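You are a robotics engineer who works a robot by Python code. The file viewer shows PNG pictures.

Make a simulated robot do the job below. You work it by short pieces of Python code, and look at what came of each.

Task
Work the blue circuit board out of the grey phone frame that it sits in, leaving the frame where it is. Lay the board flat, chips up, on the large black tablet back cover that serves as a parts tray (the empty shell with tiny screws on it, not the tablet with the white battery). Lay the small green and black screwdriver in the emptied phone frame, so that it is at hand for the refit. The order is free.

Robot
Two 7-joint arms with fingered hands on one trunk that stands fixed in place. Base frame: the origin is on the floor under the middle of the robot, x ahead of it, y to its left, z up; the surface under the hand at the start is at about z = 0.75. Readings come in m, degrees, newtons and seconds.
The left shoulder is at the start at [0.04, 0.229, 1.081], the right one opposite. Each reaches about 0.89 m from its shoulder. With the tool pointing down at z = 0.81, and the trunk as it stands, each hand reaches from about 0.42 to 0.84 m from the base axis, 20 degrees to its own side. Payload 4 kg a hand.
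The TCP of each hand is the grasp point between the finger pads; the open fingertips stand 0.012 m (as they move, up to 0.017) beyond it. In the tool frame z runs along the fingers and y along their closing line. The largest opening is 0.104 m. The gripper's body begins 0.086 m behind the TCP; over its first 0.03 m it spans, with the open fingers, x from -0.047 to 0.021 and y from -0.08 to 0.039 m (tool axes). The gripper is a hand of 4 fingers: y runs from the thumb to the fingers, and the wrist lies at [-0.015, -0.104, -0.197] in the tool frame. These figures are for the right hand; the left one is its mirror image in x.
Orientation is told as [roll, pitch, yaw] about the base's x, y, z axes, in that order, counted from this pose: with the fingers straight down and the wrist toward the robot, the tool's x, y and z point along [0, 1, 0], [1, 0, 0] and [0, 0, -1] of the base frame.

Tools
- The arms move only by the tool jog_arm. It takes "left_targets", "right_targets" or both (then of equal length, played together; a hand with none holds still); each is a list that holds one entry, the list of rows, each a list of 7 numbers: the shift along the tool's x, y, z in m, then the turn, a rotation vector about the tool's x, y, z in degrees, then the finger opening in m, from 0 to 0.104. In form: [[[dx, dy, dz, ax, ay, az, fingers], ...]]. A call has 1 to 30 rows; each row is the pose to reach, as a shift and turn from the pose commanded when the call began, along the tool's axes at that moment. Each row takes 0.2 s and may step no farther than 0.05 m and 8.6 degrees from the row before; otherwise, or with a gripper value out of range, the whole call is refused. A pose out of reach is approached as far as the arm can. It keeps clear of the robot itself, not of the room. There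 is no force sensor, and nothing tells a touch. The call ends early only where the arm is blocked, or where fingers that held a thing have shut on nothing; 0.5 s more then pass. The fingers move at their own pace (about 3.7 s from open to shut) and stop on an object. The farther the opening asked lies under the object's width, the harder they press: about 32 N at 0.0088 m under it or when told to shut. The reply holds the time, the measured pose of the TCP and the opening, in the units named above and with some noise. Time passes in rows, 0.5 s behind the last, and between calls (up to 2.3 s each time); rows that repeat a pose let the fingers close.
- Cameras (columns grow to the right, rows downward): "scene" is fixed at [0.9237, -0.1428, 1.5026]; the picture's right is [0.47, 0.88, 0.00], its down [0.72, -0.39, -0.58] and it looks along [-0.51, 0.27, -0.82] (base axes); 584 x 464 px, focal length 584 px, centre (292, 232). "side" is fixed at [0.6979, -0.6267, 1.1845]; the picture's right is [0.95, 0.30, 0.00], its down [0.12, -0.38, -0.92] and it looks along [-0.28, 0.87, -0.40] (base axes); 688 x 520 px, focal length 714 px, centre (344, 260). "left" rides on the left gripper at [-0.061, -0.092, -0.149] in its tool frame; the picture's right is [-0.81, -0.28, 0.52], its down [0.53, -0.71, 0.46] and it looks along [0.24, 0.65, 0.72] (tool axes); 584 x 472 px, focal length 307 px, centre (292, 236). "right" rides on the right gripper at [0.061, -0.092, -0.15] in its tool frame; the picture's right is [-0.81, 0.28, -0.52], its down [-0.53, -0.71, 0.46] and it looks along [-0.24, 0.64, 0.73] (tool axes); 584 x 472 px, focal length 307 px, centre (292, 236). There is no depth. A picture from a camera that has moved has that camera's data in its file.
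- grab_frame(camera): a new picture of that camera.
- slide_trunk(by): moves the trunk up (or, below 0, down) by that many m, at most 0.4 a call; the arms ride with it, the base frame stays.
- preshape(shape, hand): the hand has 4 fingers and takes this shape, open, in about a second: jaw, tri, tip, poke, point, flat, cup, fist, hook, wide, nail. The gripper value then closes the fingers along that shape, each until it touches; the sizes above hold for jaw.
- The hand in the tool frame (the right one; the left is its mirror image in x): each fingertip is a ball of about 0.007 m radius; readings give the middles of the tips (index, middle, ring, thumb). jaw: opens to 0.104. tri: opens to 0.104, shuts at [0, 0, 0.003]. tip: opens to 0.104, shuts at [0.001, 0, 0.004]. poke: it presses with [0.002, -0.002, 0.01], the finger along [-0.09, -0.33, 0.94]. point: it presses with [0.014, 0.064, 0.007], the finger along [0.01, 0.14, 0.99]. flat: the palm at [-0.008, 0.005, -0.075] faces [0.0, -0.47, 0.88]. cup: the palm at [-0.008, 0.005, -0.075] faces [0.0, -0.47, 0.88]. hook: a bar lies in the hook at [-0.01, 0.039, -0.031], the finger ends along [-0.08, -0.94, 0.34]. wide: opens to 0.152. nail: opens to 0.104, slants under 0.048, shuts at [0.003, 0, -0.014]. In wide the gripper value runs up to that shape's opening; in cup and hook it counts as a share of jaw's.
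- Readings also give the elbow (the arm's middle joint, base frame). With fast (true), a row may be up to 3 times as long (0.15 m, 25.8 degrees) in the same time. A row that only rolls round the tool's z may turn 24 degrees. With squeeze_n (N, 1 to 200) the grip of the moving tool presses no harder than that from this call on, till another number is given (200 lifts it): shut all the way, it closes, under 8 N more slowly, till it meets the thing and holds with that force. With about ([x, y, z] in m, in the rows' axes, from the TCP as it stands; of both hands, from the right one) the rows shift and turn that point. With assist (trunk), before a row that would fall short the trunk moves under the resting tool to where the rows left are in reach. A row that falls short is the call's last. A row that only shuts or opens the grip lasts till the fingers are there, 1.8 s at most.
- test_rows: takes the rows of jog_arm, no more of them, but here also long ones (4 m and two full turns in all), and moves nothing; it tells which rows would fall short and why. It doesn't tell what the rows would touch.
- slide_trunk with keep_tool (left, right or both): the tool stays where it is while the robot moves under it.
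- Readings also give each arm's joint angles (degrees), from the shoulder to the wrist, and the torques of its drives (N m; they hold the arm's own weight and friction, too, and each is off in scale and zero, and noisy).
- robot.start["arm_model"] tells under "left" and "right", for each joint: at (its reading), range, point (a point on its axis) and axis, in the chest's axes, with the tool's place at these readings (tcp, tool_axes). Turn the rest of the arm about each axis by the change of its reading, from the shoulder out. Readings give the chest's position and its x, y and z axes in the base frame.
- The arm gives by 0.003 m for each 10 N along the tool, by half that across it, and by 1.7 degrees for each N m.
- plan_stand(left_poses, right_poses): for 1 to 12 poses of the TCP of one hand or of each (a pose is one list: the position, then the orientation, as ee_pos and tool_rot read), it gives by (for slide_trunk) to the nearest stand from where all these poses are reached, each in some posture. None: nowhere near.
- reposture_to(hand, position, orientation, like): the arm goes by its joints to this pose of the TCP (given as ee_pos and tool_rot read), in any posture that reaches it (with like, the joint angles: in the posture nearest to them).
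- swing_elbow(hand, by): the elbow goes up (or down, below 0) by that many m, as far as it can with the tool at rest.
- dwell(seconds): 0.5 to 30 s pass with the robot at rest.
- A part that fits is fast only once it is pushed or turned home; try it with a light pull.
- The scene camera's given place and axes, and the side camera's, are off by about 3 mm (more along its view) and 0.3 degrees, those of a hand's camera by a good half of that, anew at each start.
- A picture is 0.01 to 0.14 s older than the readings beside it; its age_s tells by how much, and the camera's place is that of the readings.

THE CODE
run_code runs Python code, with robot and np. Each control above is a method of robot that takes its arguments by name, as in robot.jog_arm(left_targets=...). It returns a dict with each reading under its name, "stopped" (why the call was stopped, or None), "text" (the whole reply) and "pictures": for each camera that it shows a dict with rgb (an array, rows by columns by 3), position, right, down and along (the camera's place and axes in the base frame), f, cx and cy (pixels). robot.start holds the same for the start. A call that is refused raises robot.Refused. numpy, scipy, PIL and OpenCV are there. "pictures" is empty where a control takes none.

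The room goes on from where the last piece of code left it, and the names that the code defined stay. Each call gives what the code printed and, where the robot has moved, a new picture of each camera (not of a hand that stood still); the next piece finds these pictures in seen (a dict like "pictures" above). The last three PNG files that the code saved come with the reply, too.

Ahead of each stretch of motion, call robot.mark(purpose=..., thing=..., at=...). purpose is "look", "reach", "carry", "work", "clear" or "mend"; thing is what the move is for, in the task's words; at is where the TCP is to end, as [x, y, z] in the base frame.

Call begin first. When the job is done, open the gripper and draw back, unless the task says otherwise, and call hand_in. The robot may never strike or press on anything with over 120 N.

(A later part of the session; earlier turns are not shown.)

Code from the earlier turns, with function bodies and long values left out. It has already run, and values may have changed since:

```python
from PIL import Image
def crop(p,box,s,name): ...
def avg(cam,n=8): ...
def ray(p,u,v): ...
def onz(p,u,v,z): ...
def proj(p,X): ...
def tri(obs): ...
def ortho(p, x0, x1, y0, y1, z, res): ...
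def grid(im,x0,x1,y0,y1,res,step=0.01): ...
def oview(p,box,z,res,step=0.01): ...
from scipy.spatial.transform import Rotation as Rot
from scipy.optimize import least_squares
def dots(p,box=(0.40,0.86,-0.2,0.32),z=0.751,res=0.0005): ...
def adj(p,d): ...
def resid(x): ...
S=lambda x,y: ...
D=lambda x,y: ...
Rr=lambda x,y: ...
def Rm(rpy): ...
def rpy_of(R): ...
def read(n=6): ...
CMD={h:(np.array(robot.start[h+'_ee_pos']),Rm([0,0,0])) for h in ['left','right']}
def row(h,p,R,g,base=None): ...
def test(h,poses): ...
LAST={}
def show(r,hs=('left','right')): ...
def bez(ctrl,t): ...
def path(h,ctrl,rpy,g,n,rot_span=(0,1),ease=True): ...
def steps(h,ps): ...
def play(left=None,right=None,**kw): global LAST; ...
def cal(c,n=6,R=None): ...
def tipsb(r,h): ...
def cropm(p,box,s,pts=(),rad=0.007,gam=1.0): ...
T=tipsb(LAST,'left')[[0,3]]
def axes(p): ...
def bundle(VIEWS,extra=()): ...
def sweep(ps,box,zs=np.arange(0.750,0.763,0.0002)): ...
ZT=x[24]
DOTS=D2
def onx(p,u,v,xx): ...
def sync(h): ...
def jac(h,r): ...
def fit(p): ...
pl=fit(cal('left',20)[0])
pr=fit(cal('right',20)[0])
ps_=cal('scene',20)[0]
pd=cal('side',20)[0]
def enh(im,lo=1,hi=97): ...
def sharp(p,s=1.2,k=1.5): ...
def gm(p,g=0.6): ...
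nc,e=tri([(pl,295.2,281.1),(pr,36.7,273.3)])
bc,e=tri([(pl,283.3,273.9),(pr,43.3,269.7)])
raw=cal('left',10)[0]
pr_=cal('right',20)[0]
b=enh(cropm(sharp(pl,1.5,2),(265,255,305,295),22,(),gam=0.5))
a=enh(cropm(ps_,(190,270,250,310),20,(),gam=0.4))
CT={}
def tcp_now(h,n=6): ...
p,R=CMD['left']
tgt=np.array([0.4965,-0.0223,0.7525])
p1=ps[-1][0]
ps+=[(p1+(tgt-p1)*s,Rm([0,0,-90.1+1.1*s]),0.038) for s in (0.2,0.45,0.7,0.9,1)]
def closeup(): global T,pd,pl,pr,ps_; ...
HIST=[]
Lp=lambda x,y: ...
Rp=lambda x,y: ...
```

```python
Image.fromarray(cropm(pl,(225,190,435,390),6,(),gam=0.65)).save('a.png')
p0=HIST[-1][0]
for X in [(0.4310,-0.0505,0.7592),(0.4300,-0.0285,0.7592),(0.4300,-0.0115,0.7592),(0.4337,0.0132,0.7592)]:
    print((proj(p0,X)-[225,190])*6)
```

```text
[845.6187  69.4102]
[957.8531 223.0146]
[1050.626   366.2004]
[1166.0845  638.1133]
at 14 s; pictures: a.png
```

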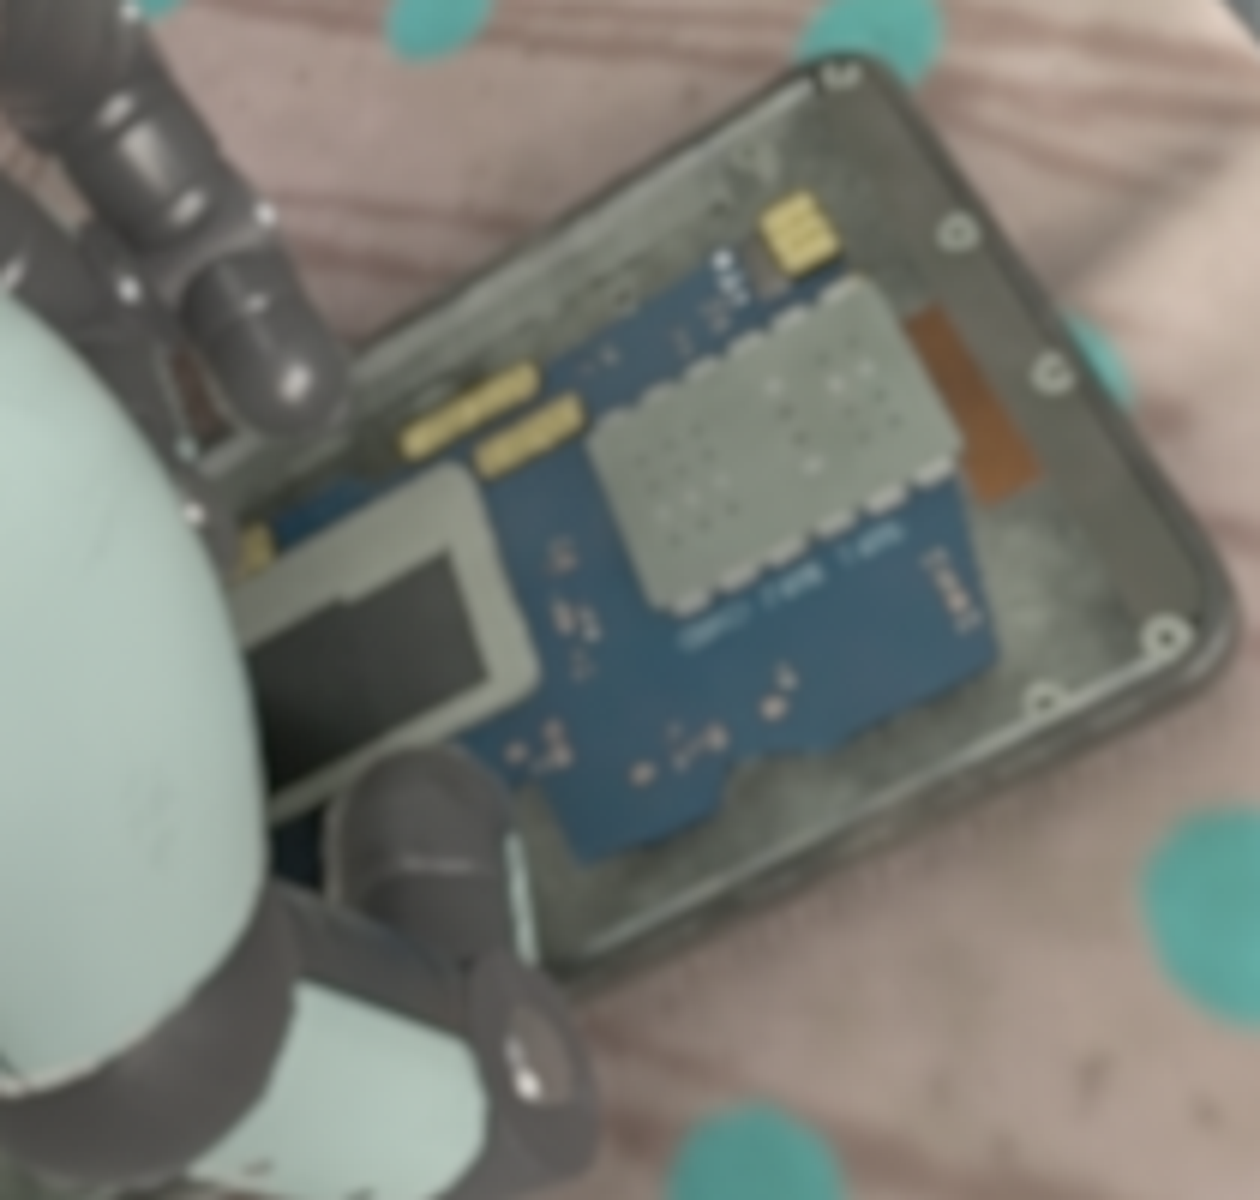

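```python
now=[(842,72,0.759),(957,233,0.759),(1052,373,0.759),(1165,638,0.759),(1043,702,0.759),(755,1105,ZT),(425,60,ZT),(1222,807,ZT),(1143,900,ZT)]
X3=np.array([onz(p0,225+u/6,190+v/6,z) for u,v,z in now])
states={'grasp':[(803,40),(921,190),(1016,326),(1131,581),(1012,647),(732,1056),(398,38),(1190,750),(1113,845)],
'contact':[(801,38),(917,187),(1013,321),(1128,575),(1009,641),(732,1051),(398,38),(1188,746),(1110,838)],
'pre':[(801,36),(917,185),(1012,318),(1126,571),(1008,635),(735,1043),(400,37),(1185,738),(1107,830)],
'hover':[(821,70),(936,218),(1031,351),(1143,602),(1028,667),(765,1052),(420,62),(1205,768),(1124,858)]}
nailI=np.array([0.494,-0.0447,0.7603]); nailT=np.array([0.492,-0.0013,0.7603])
for k,U in states.items():
    U=np.array(U)/6+[225,190]
    s=least_squares(lambda x:np.r_[((proj(adj(p0,x),X3)-U)/0.3).ravel(),(x[3:]-np.radians([0.0,-0.2,-1.1]))/0.003],np.zeros(6),x_scale=0.001)
    Rq=Rot.from_rotvec(s.x[3:]).as_matrix(); f=lambda X:p0['position']+s.x[:3]+Rq@(X-p0['position'])
    print(k,f(nailI),f(nailT),np.degrees(s.x[3:]),s.cost)
```

```text
grasp [ 0.4931 -0.0416  0.7581] [0.4919 0.0018 0.7581] [ 0.0031 -0.2057 -1.0139] 6.729193948329675
contact [ 0.493  -0.0412  0.7584] [0.4919 0.0022 0.7583] [-0.0678 -0.2781 -1.1092] 8.769051696782391
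pre [ 0.4931 -0.0404  0.7593] [0.492  0.0031 0.7593] [ 0.0029 -0.3203 -1.1217] 7.650327760317583
hover [ 0.493  -0.0408  0.7649] [0.4917 0.0027 0.7651] [ 0.3398 -0.3153 -1.0478] 32.507899606824665
at 14 s; pictures: none, as the robot has not moved
```

```python
p,R=CMD['left']; prev=LAST
robot.mark(purpose='mend',thing='blue circuit board',at=list(map(float,p+[0,0.0017,-0.006])))
r=play(left=[(p+[0,0.0012,-0.0015],R,0.038),(p+[0,0.0017,-0.0035],R,0.038),(p+[0,0.0017,-0.006],R,0.038)])
print(np.array(r['left_joint torques'])-prev['left_joint torques'])
closeup()
def moved(pa,pb,X): return pb['position']+axes(pb)@axes(pa).T@(X-pa['position'])
def fit(p,sp=0.002):
    d=dots(p,z=ZT); o=[(DOTS[np.argmin(np.linalg.norm(DOTS-X[:2],axis=1))],uv) for X,uv,_ in d if np.min(np.linalg.norm(DOTS-X[:2],axis=1))<0.008]
    Q=np.array([[*q,ZT] for q,_ in o]); U=np.array([u for _,u in o])
    s=least_squares(lambda x:np.r_[((proj(adj(p,x),Q)-U)/0.2).ravel(),x[:3]/sp,x[3:]/0.005],np.zeros(6),loss='soft_l1',x_scale=0.001)
    return adj(p,s.x)
print(moved(fit(p0),fit(pl),nailI),moved(fit(p0),fit(pl),nailT))
```

```text
stopped: None clock 14.5
left [0.4965, -0.0249, 0.7491] [-0.1, -0.4, -89.0] gap 0.0377 nail
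  tips tool [[-0.0013, 0.0258, -0.014], [0.009, -0.0042, -0.048], [0.0256, -0.0072, -0.0547], [-0.0012, -0.0272, -0.0146]]
  tips base [[0.4957, -0.0506, 0.7633], [0.5055, -0.0202, 0.7971], [0.5221, -0.0169, 0.8037], [0.4948, 0.0024, 0.7635]]
  q [47.8, 18.6, -52.3, 93.5, 69.6, -77.1, -33.9] tau [14.4, 1.65, 4.9, 3.5, -0.01, -0.12, 0.14]
[-2.62  2.24 -1.33 -1.52 -0.43 -0.61 -0.06]
now (array([ 0.4962, -0.0215,  0.7506]), array([ -0.0939,  -0.3223, -89.0079]))
[ 0.4943 -0.0445  0.7581] [ 0.4924 -0.0011  0.7579]
at 15 s; pictures: scene, side, a.png, b.png, c.png
```

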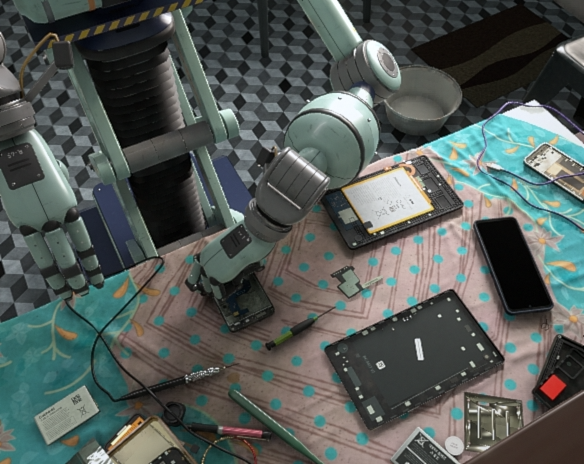

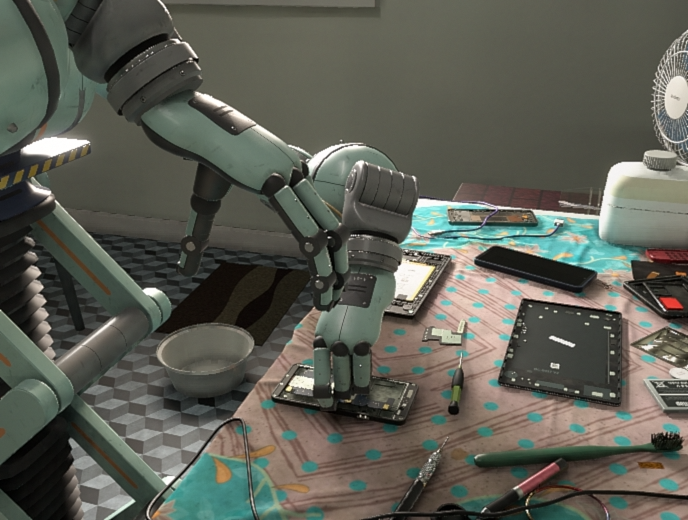

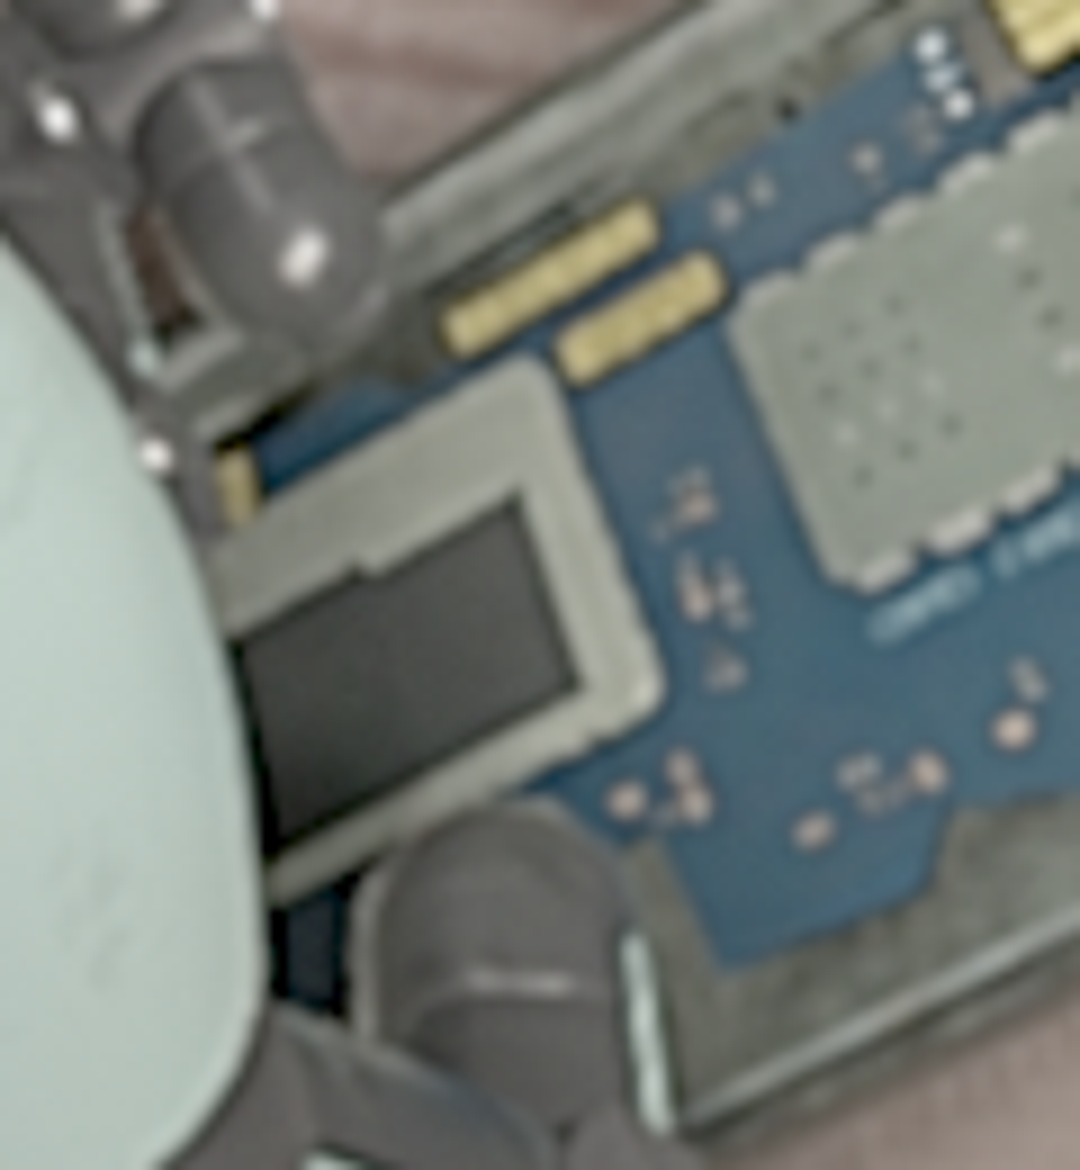

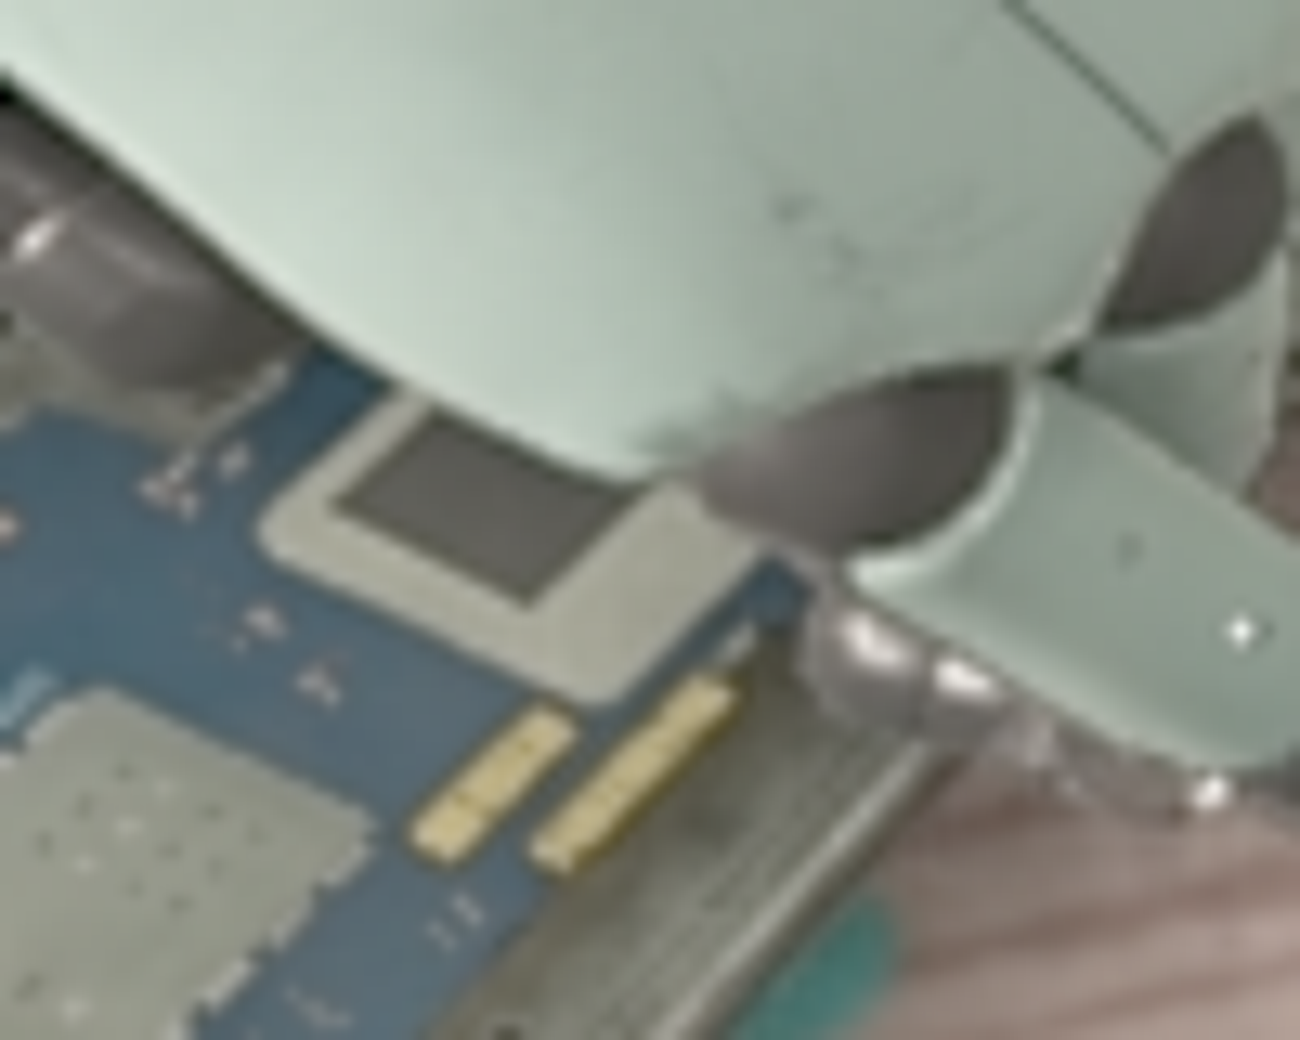

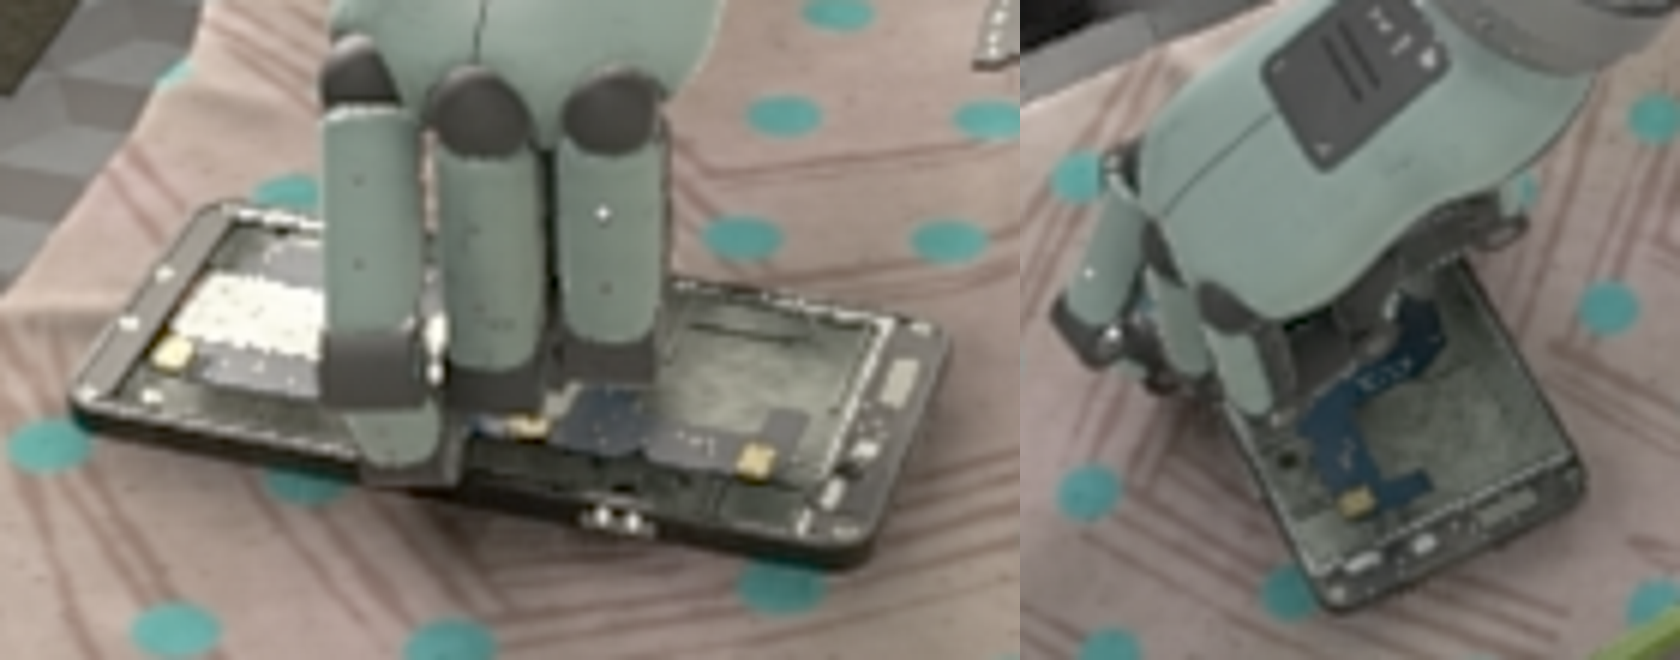

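```python
p,R=CMD['left']; prev=LAST
robot.mark(purpose='mend',thing='blue circuit board',at=list(map(float,p+[0,0.001,0.005])))
r=play(left=[(p+[0,0.0003,0.004],R,0.038),(p+[-0.0003,0.001,0.005],R,0.038)])
closeup()
p0f=fit(p0)
print(moved(p0f,pl,nailI),moved(p0f,pl,nailT))
```

```text
stopped: None clock 15.2
left [0.4956, -0.0221, 0.7508] [-0.3, -0.1, -88.9] gap 0.0377 nail
  tips tool [[-0.0017, 0.0272, -0.0128], [0.009, -0.0042, -0.048], [0.0256, -0.0072, -0.0547], [-0.0012, -0.0272, -0.0146]]
  tips base [[0.4945, -0.0493, 0.7637], [0.5048, -0.0176, 0.7987], [0.5213, -0.0143, 0.8054], [0.494, 0.0051, 0.7654]]
  q [47.9, 18.8, -52.3, 93.9, 69.6, -77.6, -33.5] tau [17.57, 0.27, 6.29, 5.38, 0.47, 0.34, 0.28]
now (array([ 0.4952, -0.0209,  0.7523]), array([ -0.2487,  -0.0826, -88.9689]))
[ 0.4935 -0.0427  0.7596] [0.4915 0.0007 0.7596]
at 15 s; pictures: scene, side, a.png, b.png, c.png
```

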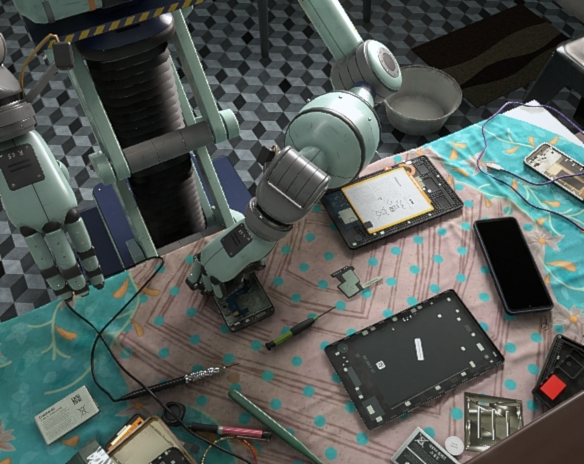

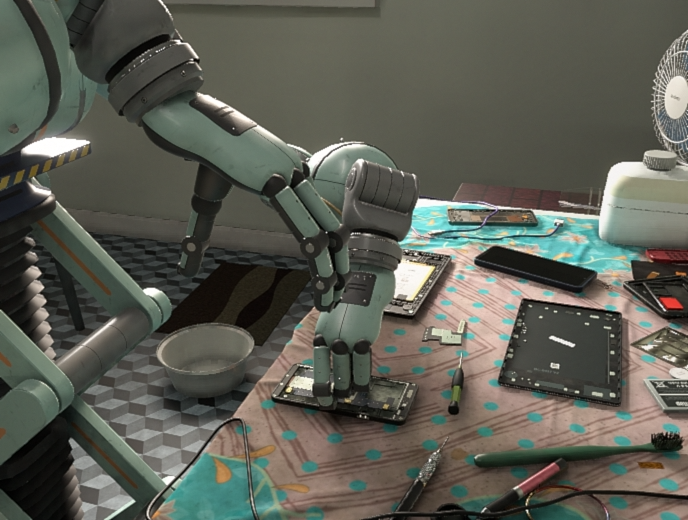

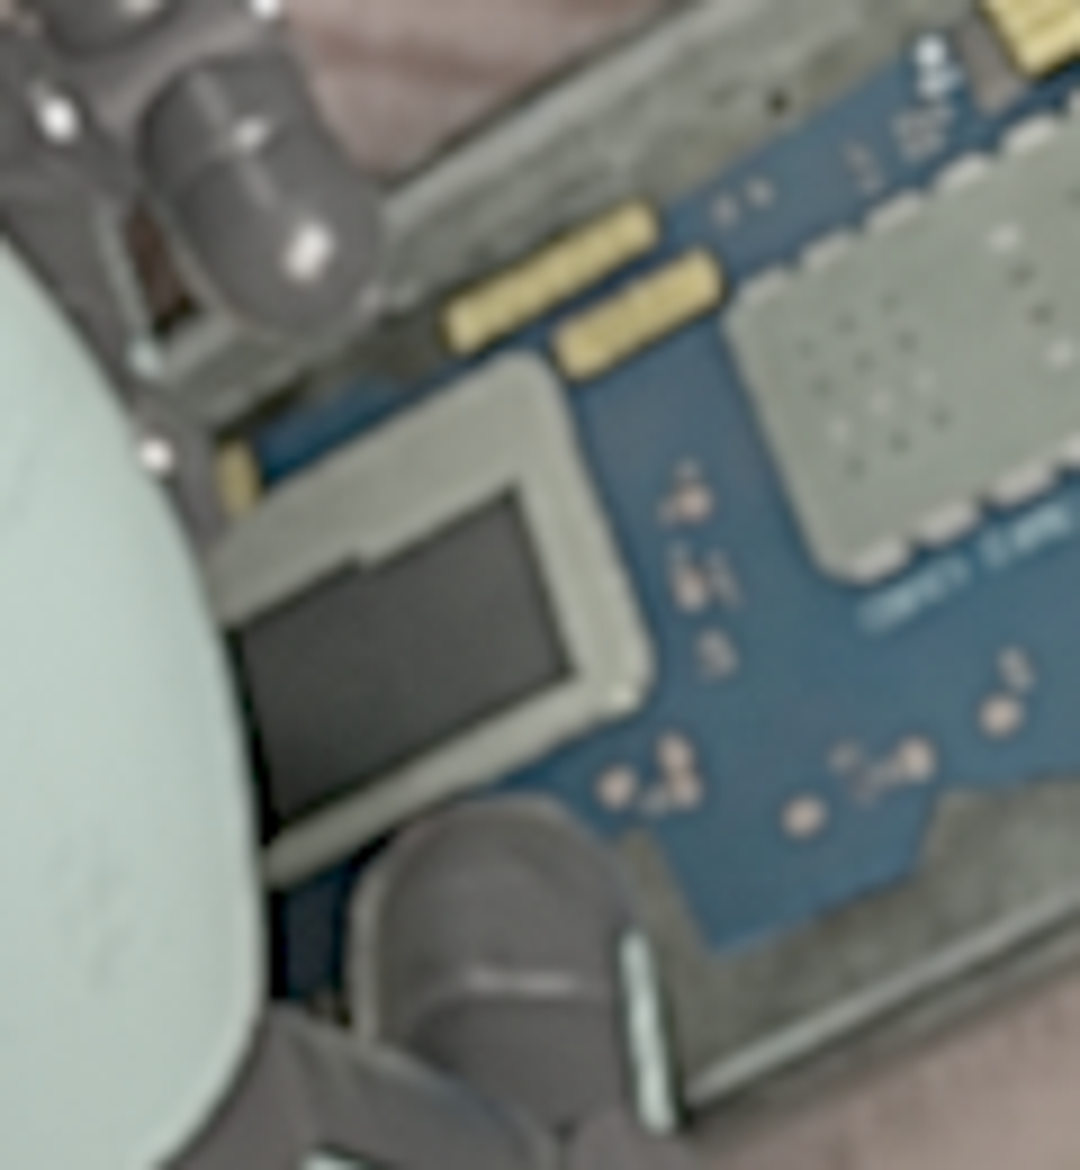

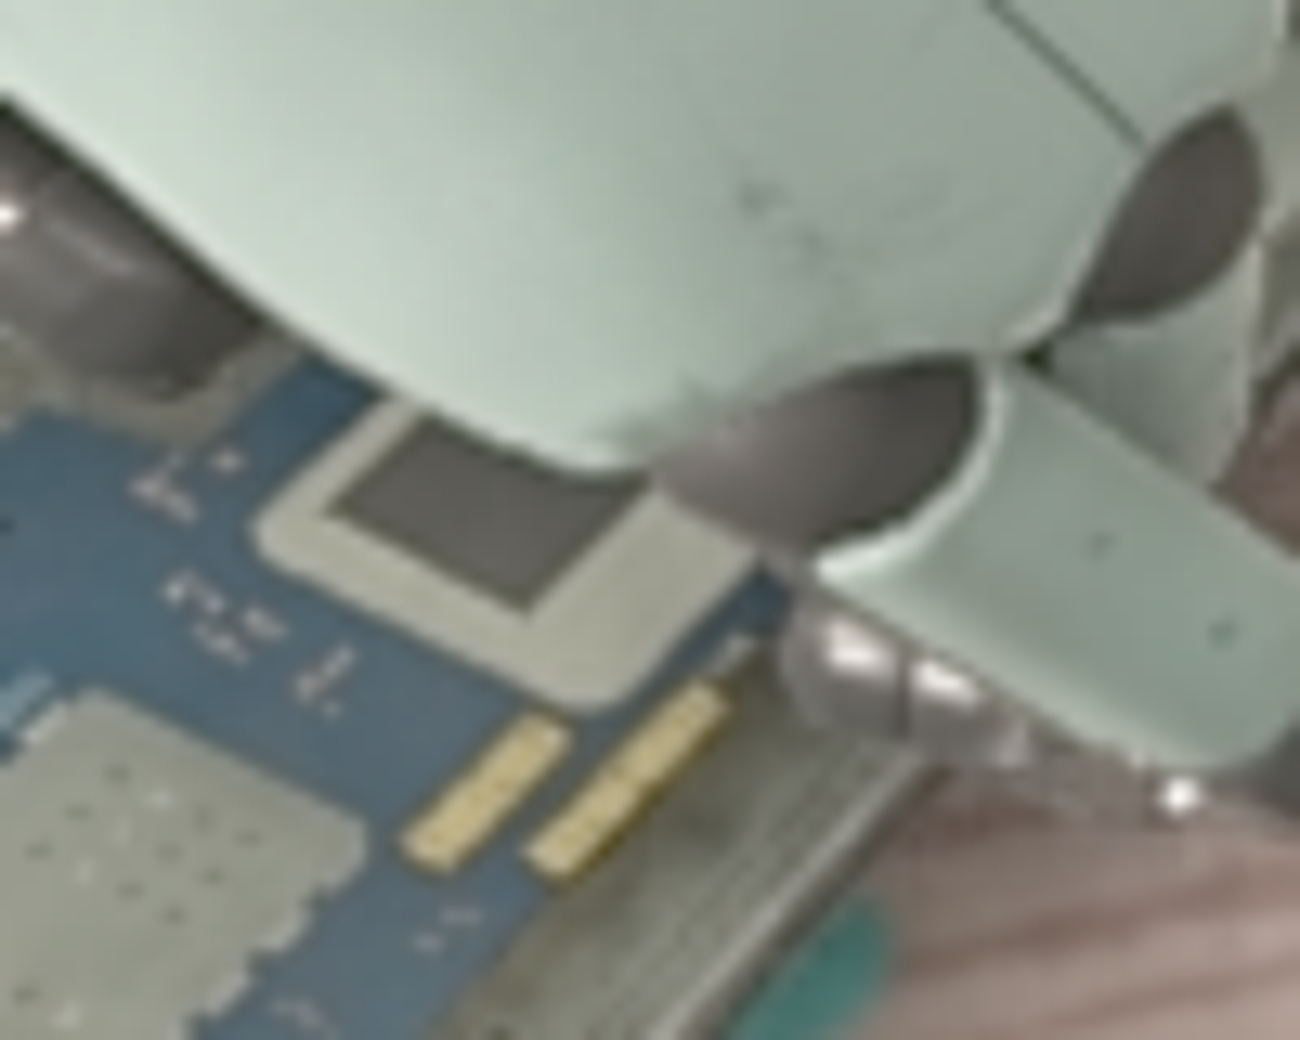

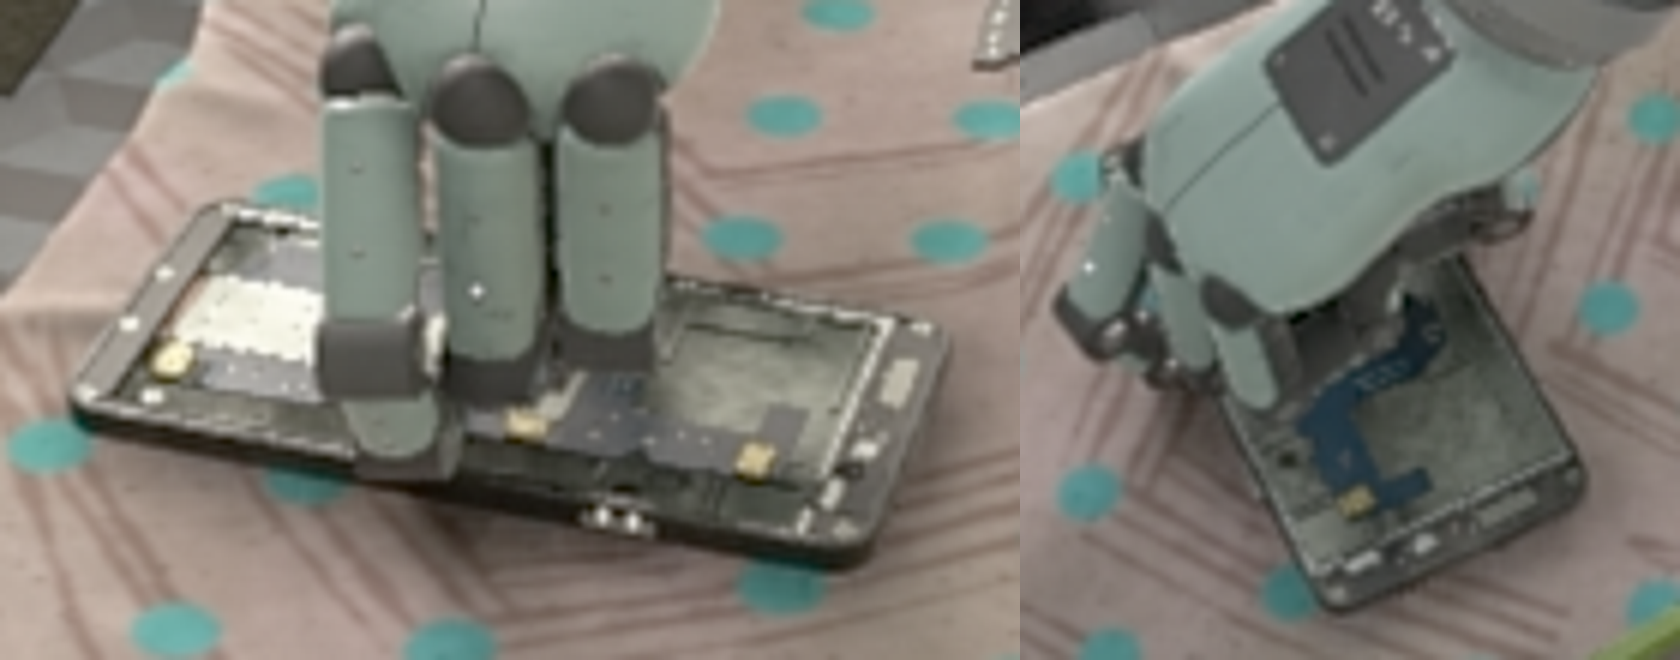

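```python
p,R=CMD['left']; prev=LAST
robot.mark(purpose='mend',thing='blue circuit board',at=list(map(float,p+[0,0.0003,-0.0055])))
r=play(left=[(p+[0,0.0003,-d],R,0.038) for d in (0.002,0.004,0.0055)])
print(np.array(r['left_joint torques'])-prev['left_joint torques'])
closeup()
print(moved(p0f,pl,nailI),moved(p0f,pl,nailT))
```

```text
stopped: None clock 15.8
left [0.4967, -0.0222, 0.7486] [-0.2, -0.3, -88.9] gap 0.0383 nail
  tips tool [[-0.0023, 0.0254, -0.0142], [0.009, -0.0042, -0.048], [0.0256, -0.0072, -0.0547], [-0.0012, -0.0272, -0.0146]]
  tips base [[0.4949, -0.0476, 0.7629], [0.5058, -0.0176, 0.7965], [0.5223, -0.0142, 0.8032], [0.495, 0.005, 0.7631]]
  q [47.7, 18.8, -52.3, 93.6, 69.7, -77.2, -34.1] tau [14.39, 1.03, 5.02, 3.08, -0.17, -0.09, 0.11]
[-3.18  0.76 -1.27 -2.3  -0.64 -0.43 -0.17]
now (array([ 0.496 , -0.0208,  0.75  ]), array([ -0.0923,  -0.406 , -89.0807]))
[ 0.4942 -0.0428  0.7585] [0.4922 0.0006 0.7582]
at 16 s; pictures: scene, side, a.png, b.png, c.png
```

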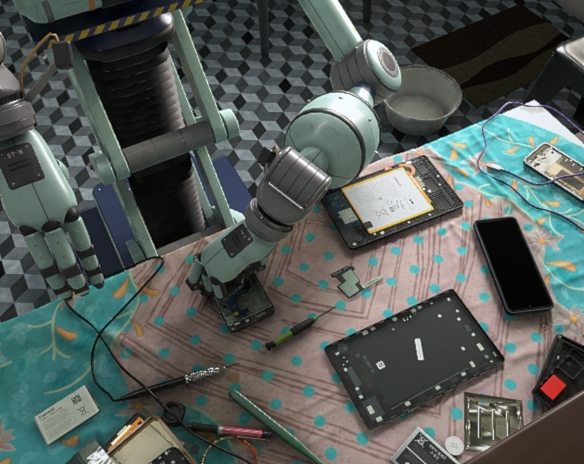

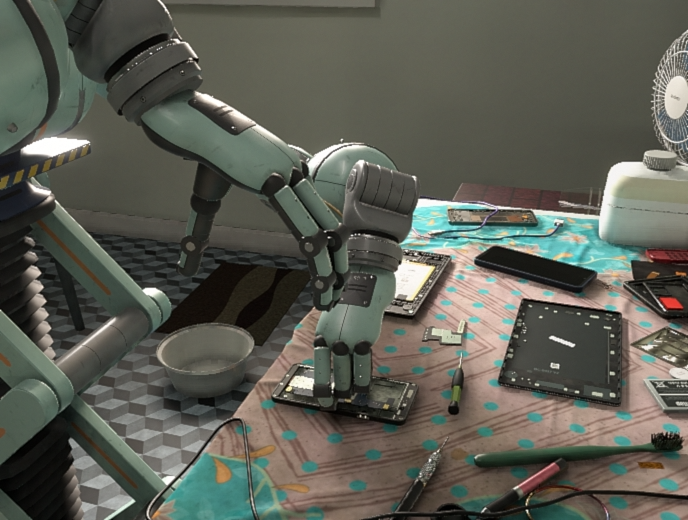

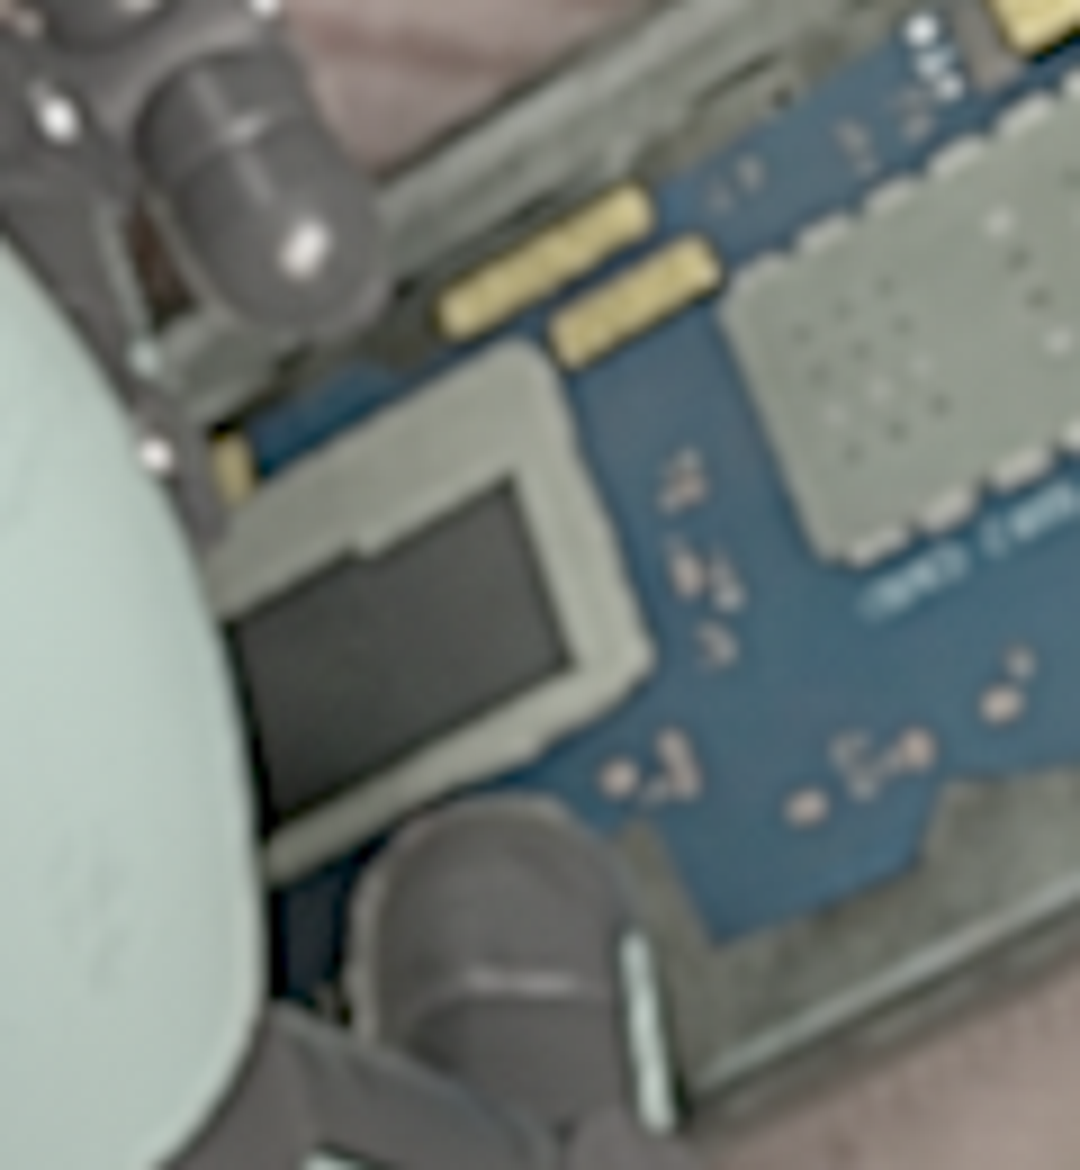

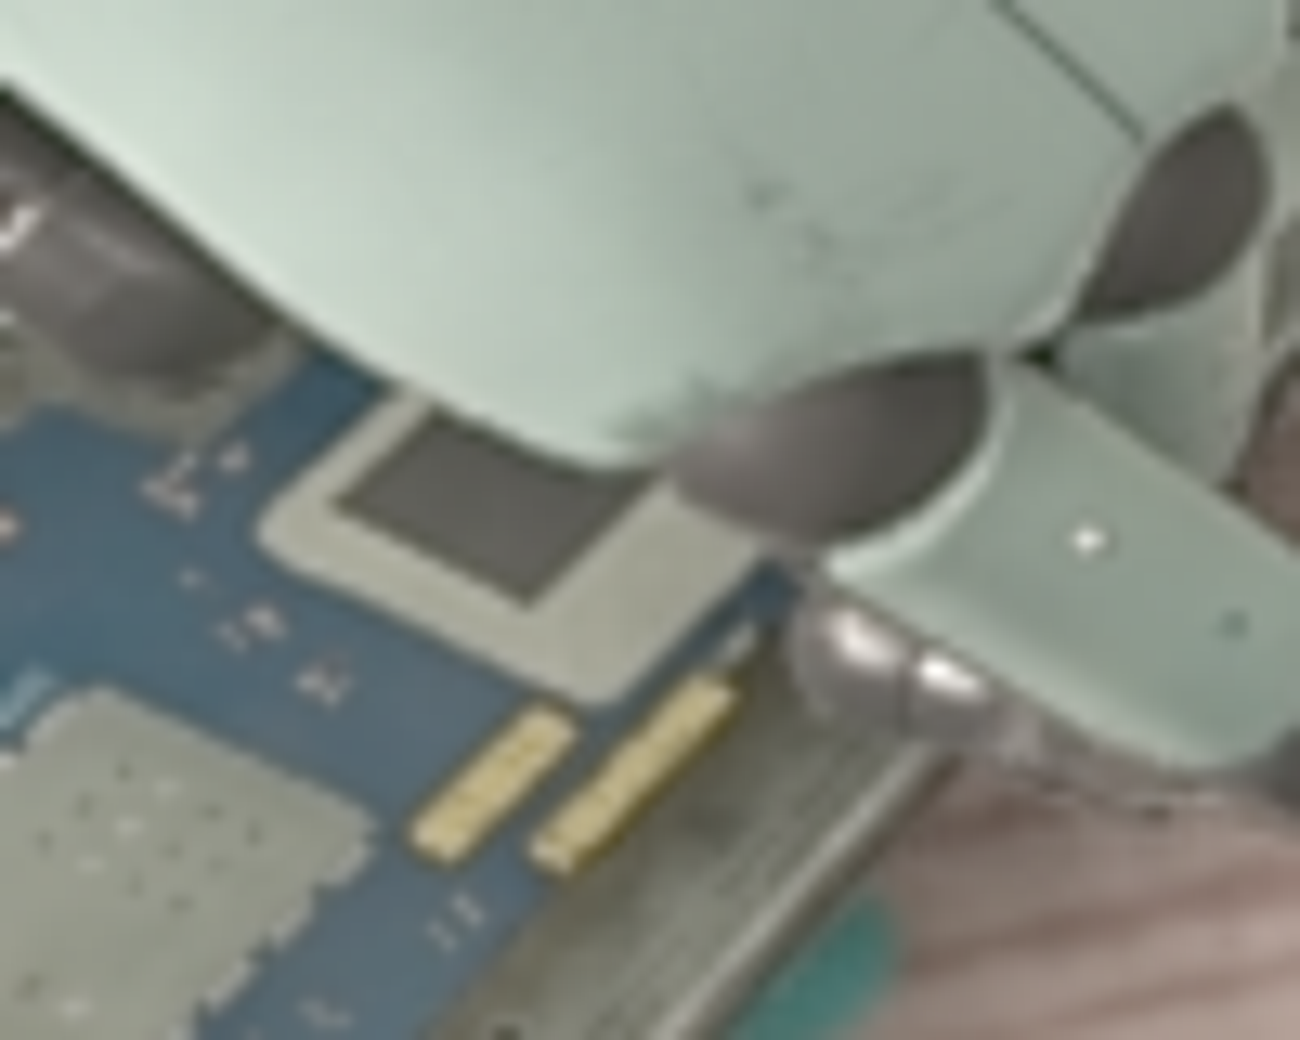

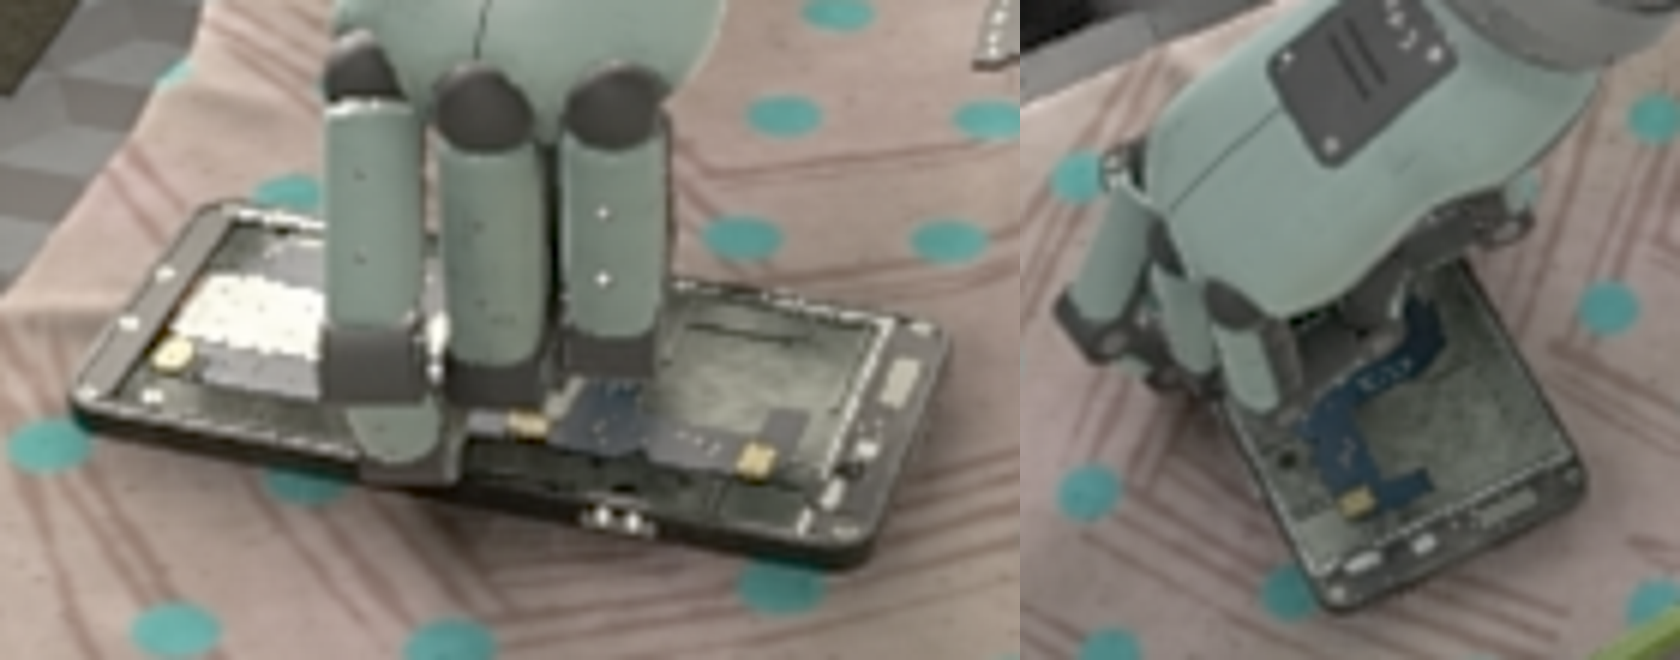

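```python
p,R=CMD['left']; prev=HIST[-2][4]
d=np.array([0.042,-0.0015,0.0])
robot.mark(purpose='mend',thing='blue circuit board',at=list(map(float,p+d)))
way=[([0,0,0.006],0.038),([0.007,-0.0003,0.010],0.038),([0.021,-0.001,0.011],0.0348),([0.035,-0.0015,0.010],0.0348),([0.041,-0.0015,0.008],0.0348),([0.042,-0.0015,0.006],0.0348),([0.042,-0.0015,0.004],0.0348),([0.042,-0.0015,0.002],0.0348),([0.042,-0.0015,0.0],0.0348)]
r=play(left=[(p+a,R,g) for a,g in way])
print(np.array(r['left_joint torques'])-prev['left_joint torques'])
def closeup(rb=(15,205,125,300)):
    global pl,pr,pd,ps_,T
    pl=fit(cal('left',12)[0]); pr=fit(cal('right',12)[0]); pd,_=cal('side',8); ps_,_=cal('scene',8)
    HIST.append((pl,pr,pd,ps_,LAST))
    print('now',tcp_now('left'),'nails(38)',moved(p0f,pl,nailI),moved(p0f,pl,nailT))
    Image.fromarray(cropm(sharp(pl),(230,165,450,365),6,(),gam=0.55)).save('a.png')
    Image.fromarray(cropm(pr,rb,11,(),gam=0.55)).save('b.png')
    Image.fromarray(np.hstack([cropm(pd,(260,330,430,440),6,(),gam=0.6),cropm(ps_,(180,230,290,340),6,(),gam=0.6)])).save('c.png')
closeup()
```

```text
stopped: None clock 18.0
left [0.5377, -0.0244, 0.7477] [-0.1, -0.3, -89.0] gap 0.0358 nail
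  tips tool [[-0.0021, 0.0237, -0.0149], [0.009, -0.0042, -0.048], [0.0256, -0.0072, -0.0547], [-0.002, -0.0257, -0.0152]]
  tips base [[0.536, -0.0481, 0.7627], [0.5467, -0.0198, 0.7957], [0.5633, -0.0165, 0.8023], [0.5353, 0.0013, 0.7628]]
  q [51.3, 15.3, -51.6, 82.7, 71.5, -76.9, -40.3] tau [16.2, -0.24, 4.23, 3.89, 0.01, -0.02, 0.23]
[-1.37 -0.51 -2.06 -1.49 -0.46 -0.36 -0.05]
now (array([ 0.5367, -0.0222,  0.7488]), array([ -0.0953,  -0.2064, -89.0163])) nails(38) [ 0.5363 -0.0445  0.7565] [ 0.5343 -0.0011  0.7564]
at 18 s; pictures: scene, left, side, a.png, b.png, c.png
```

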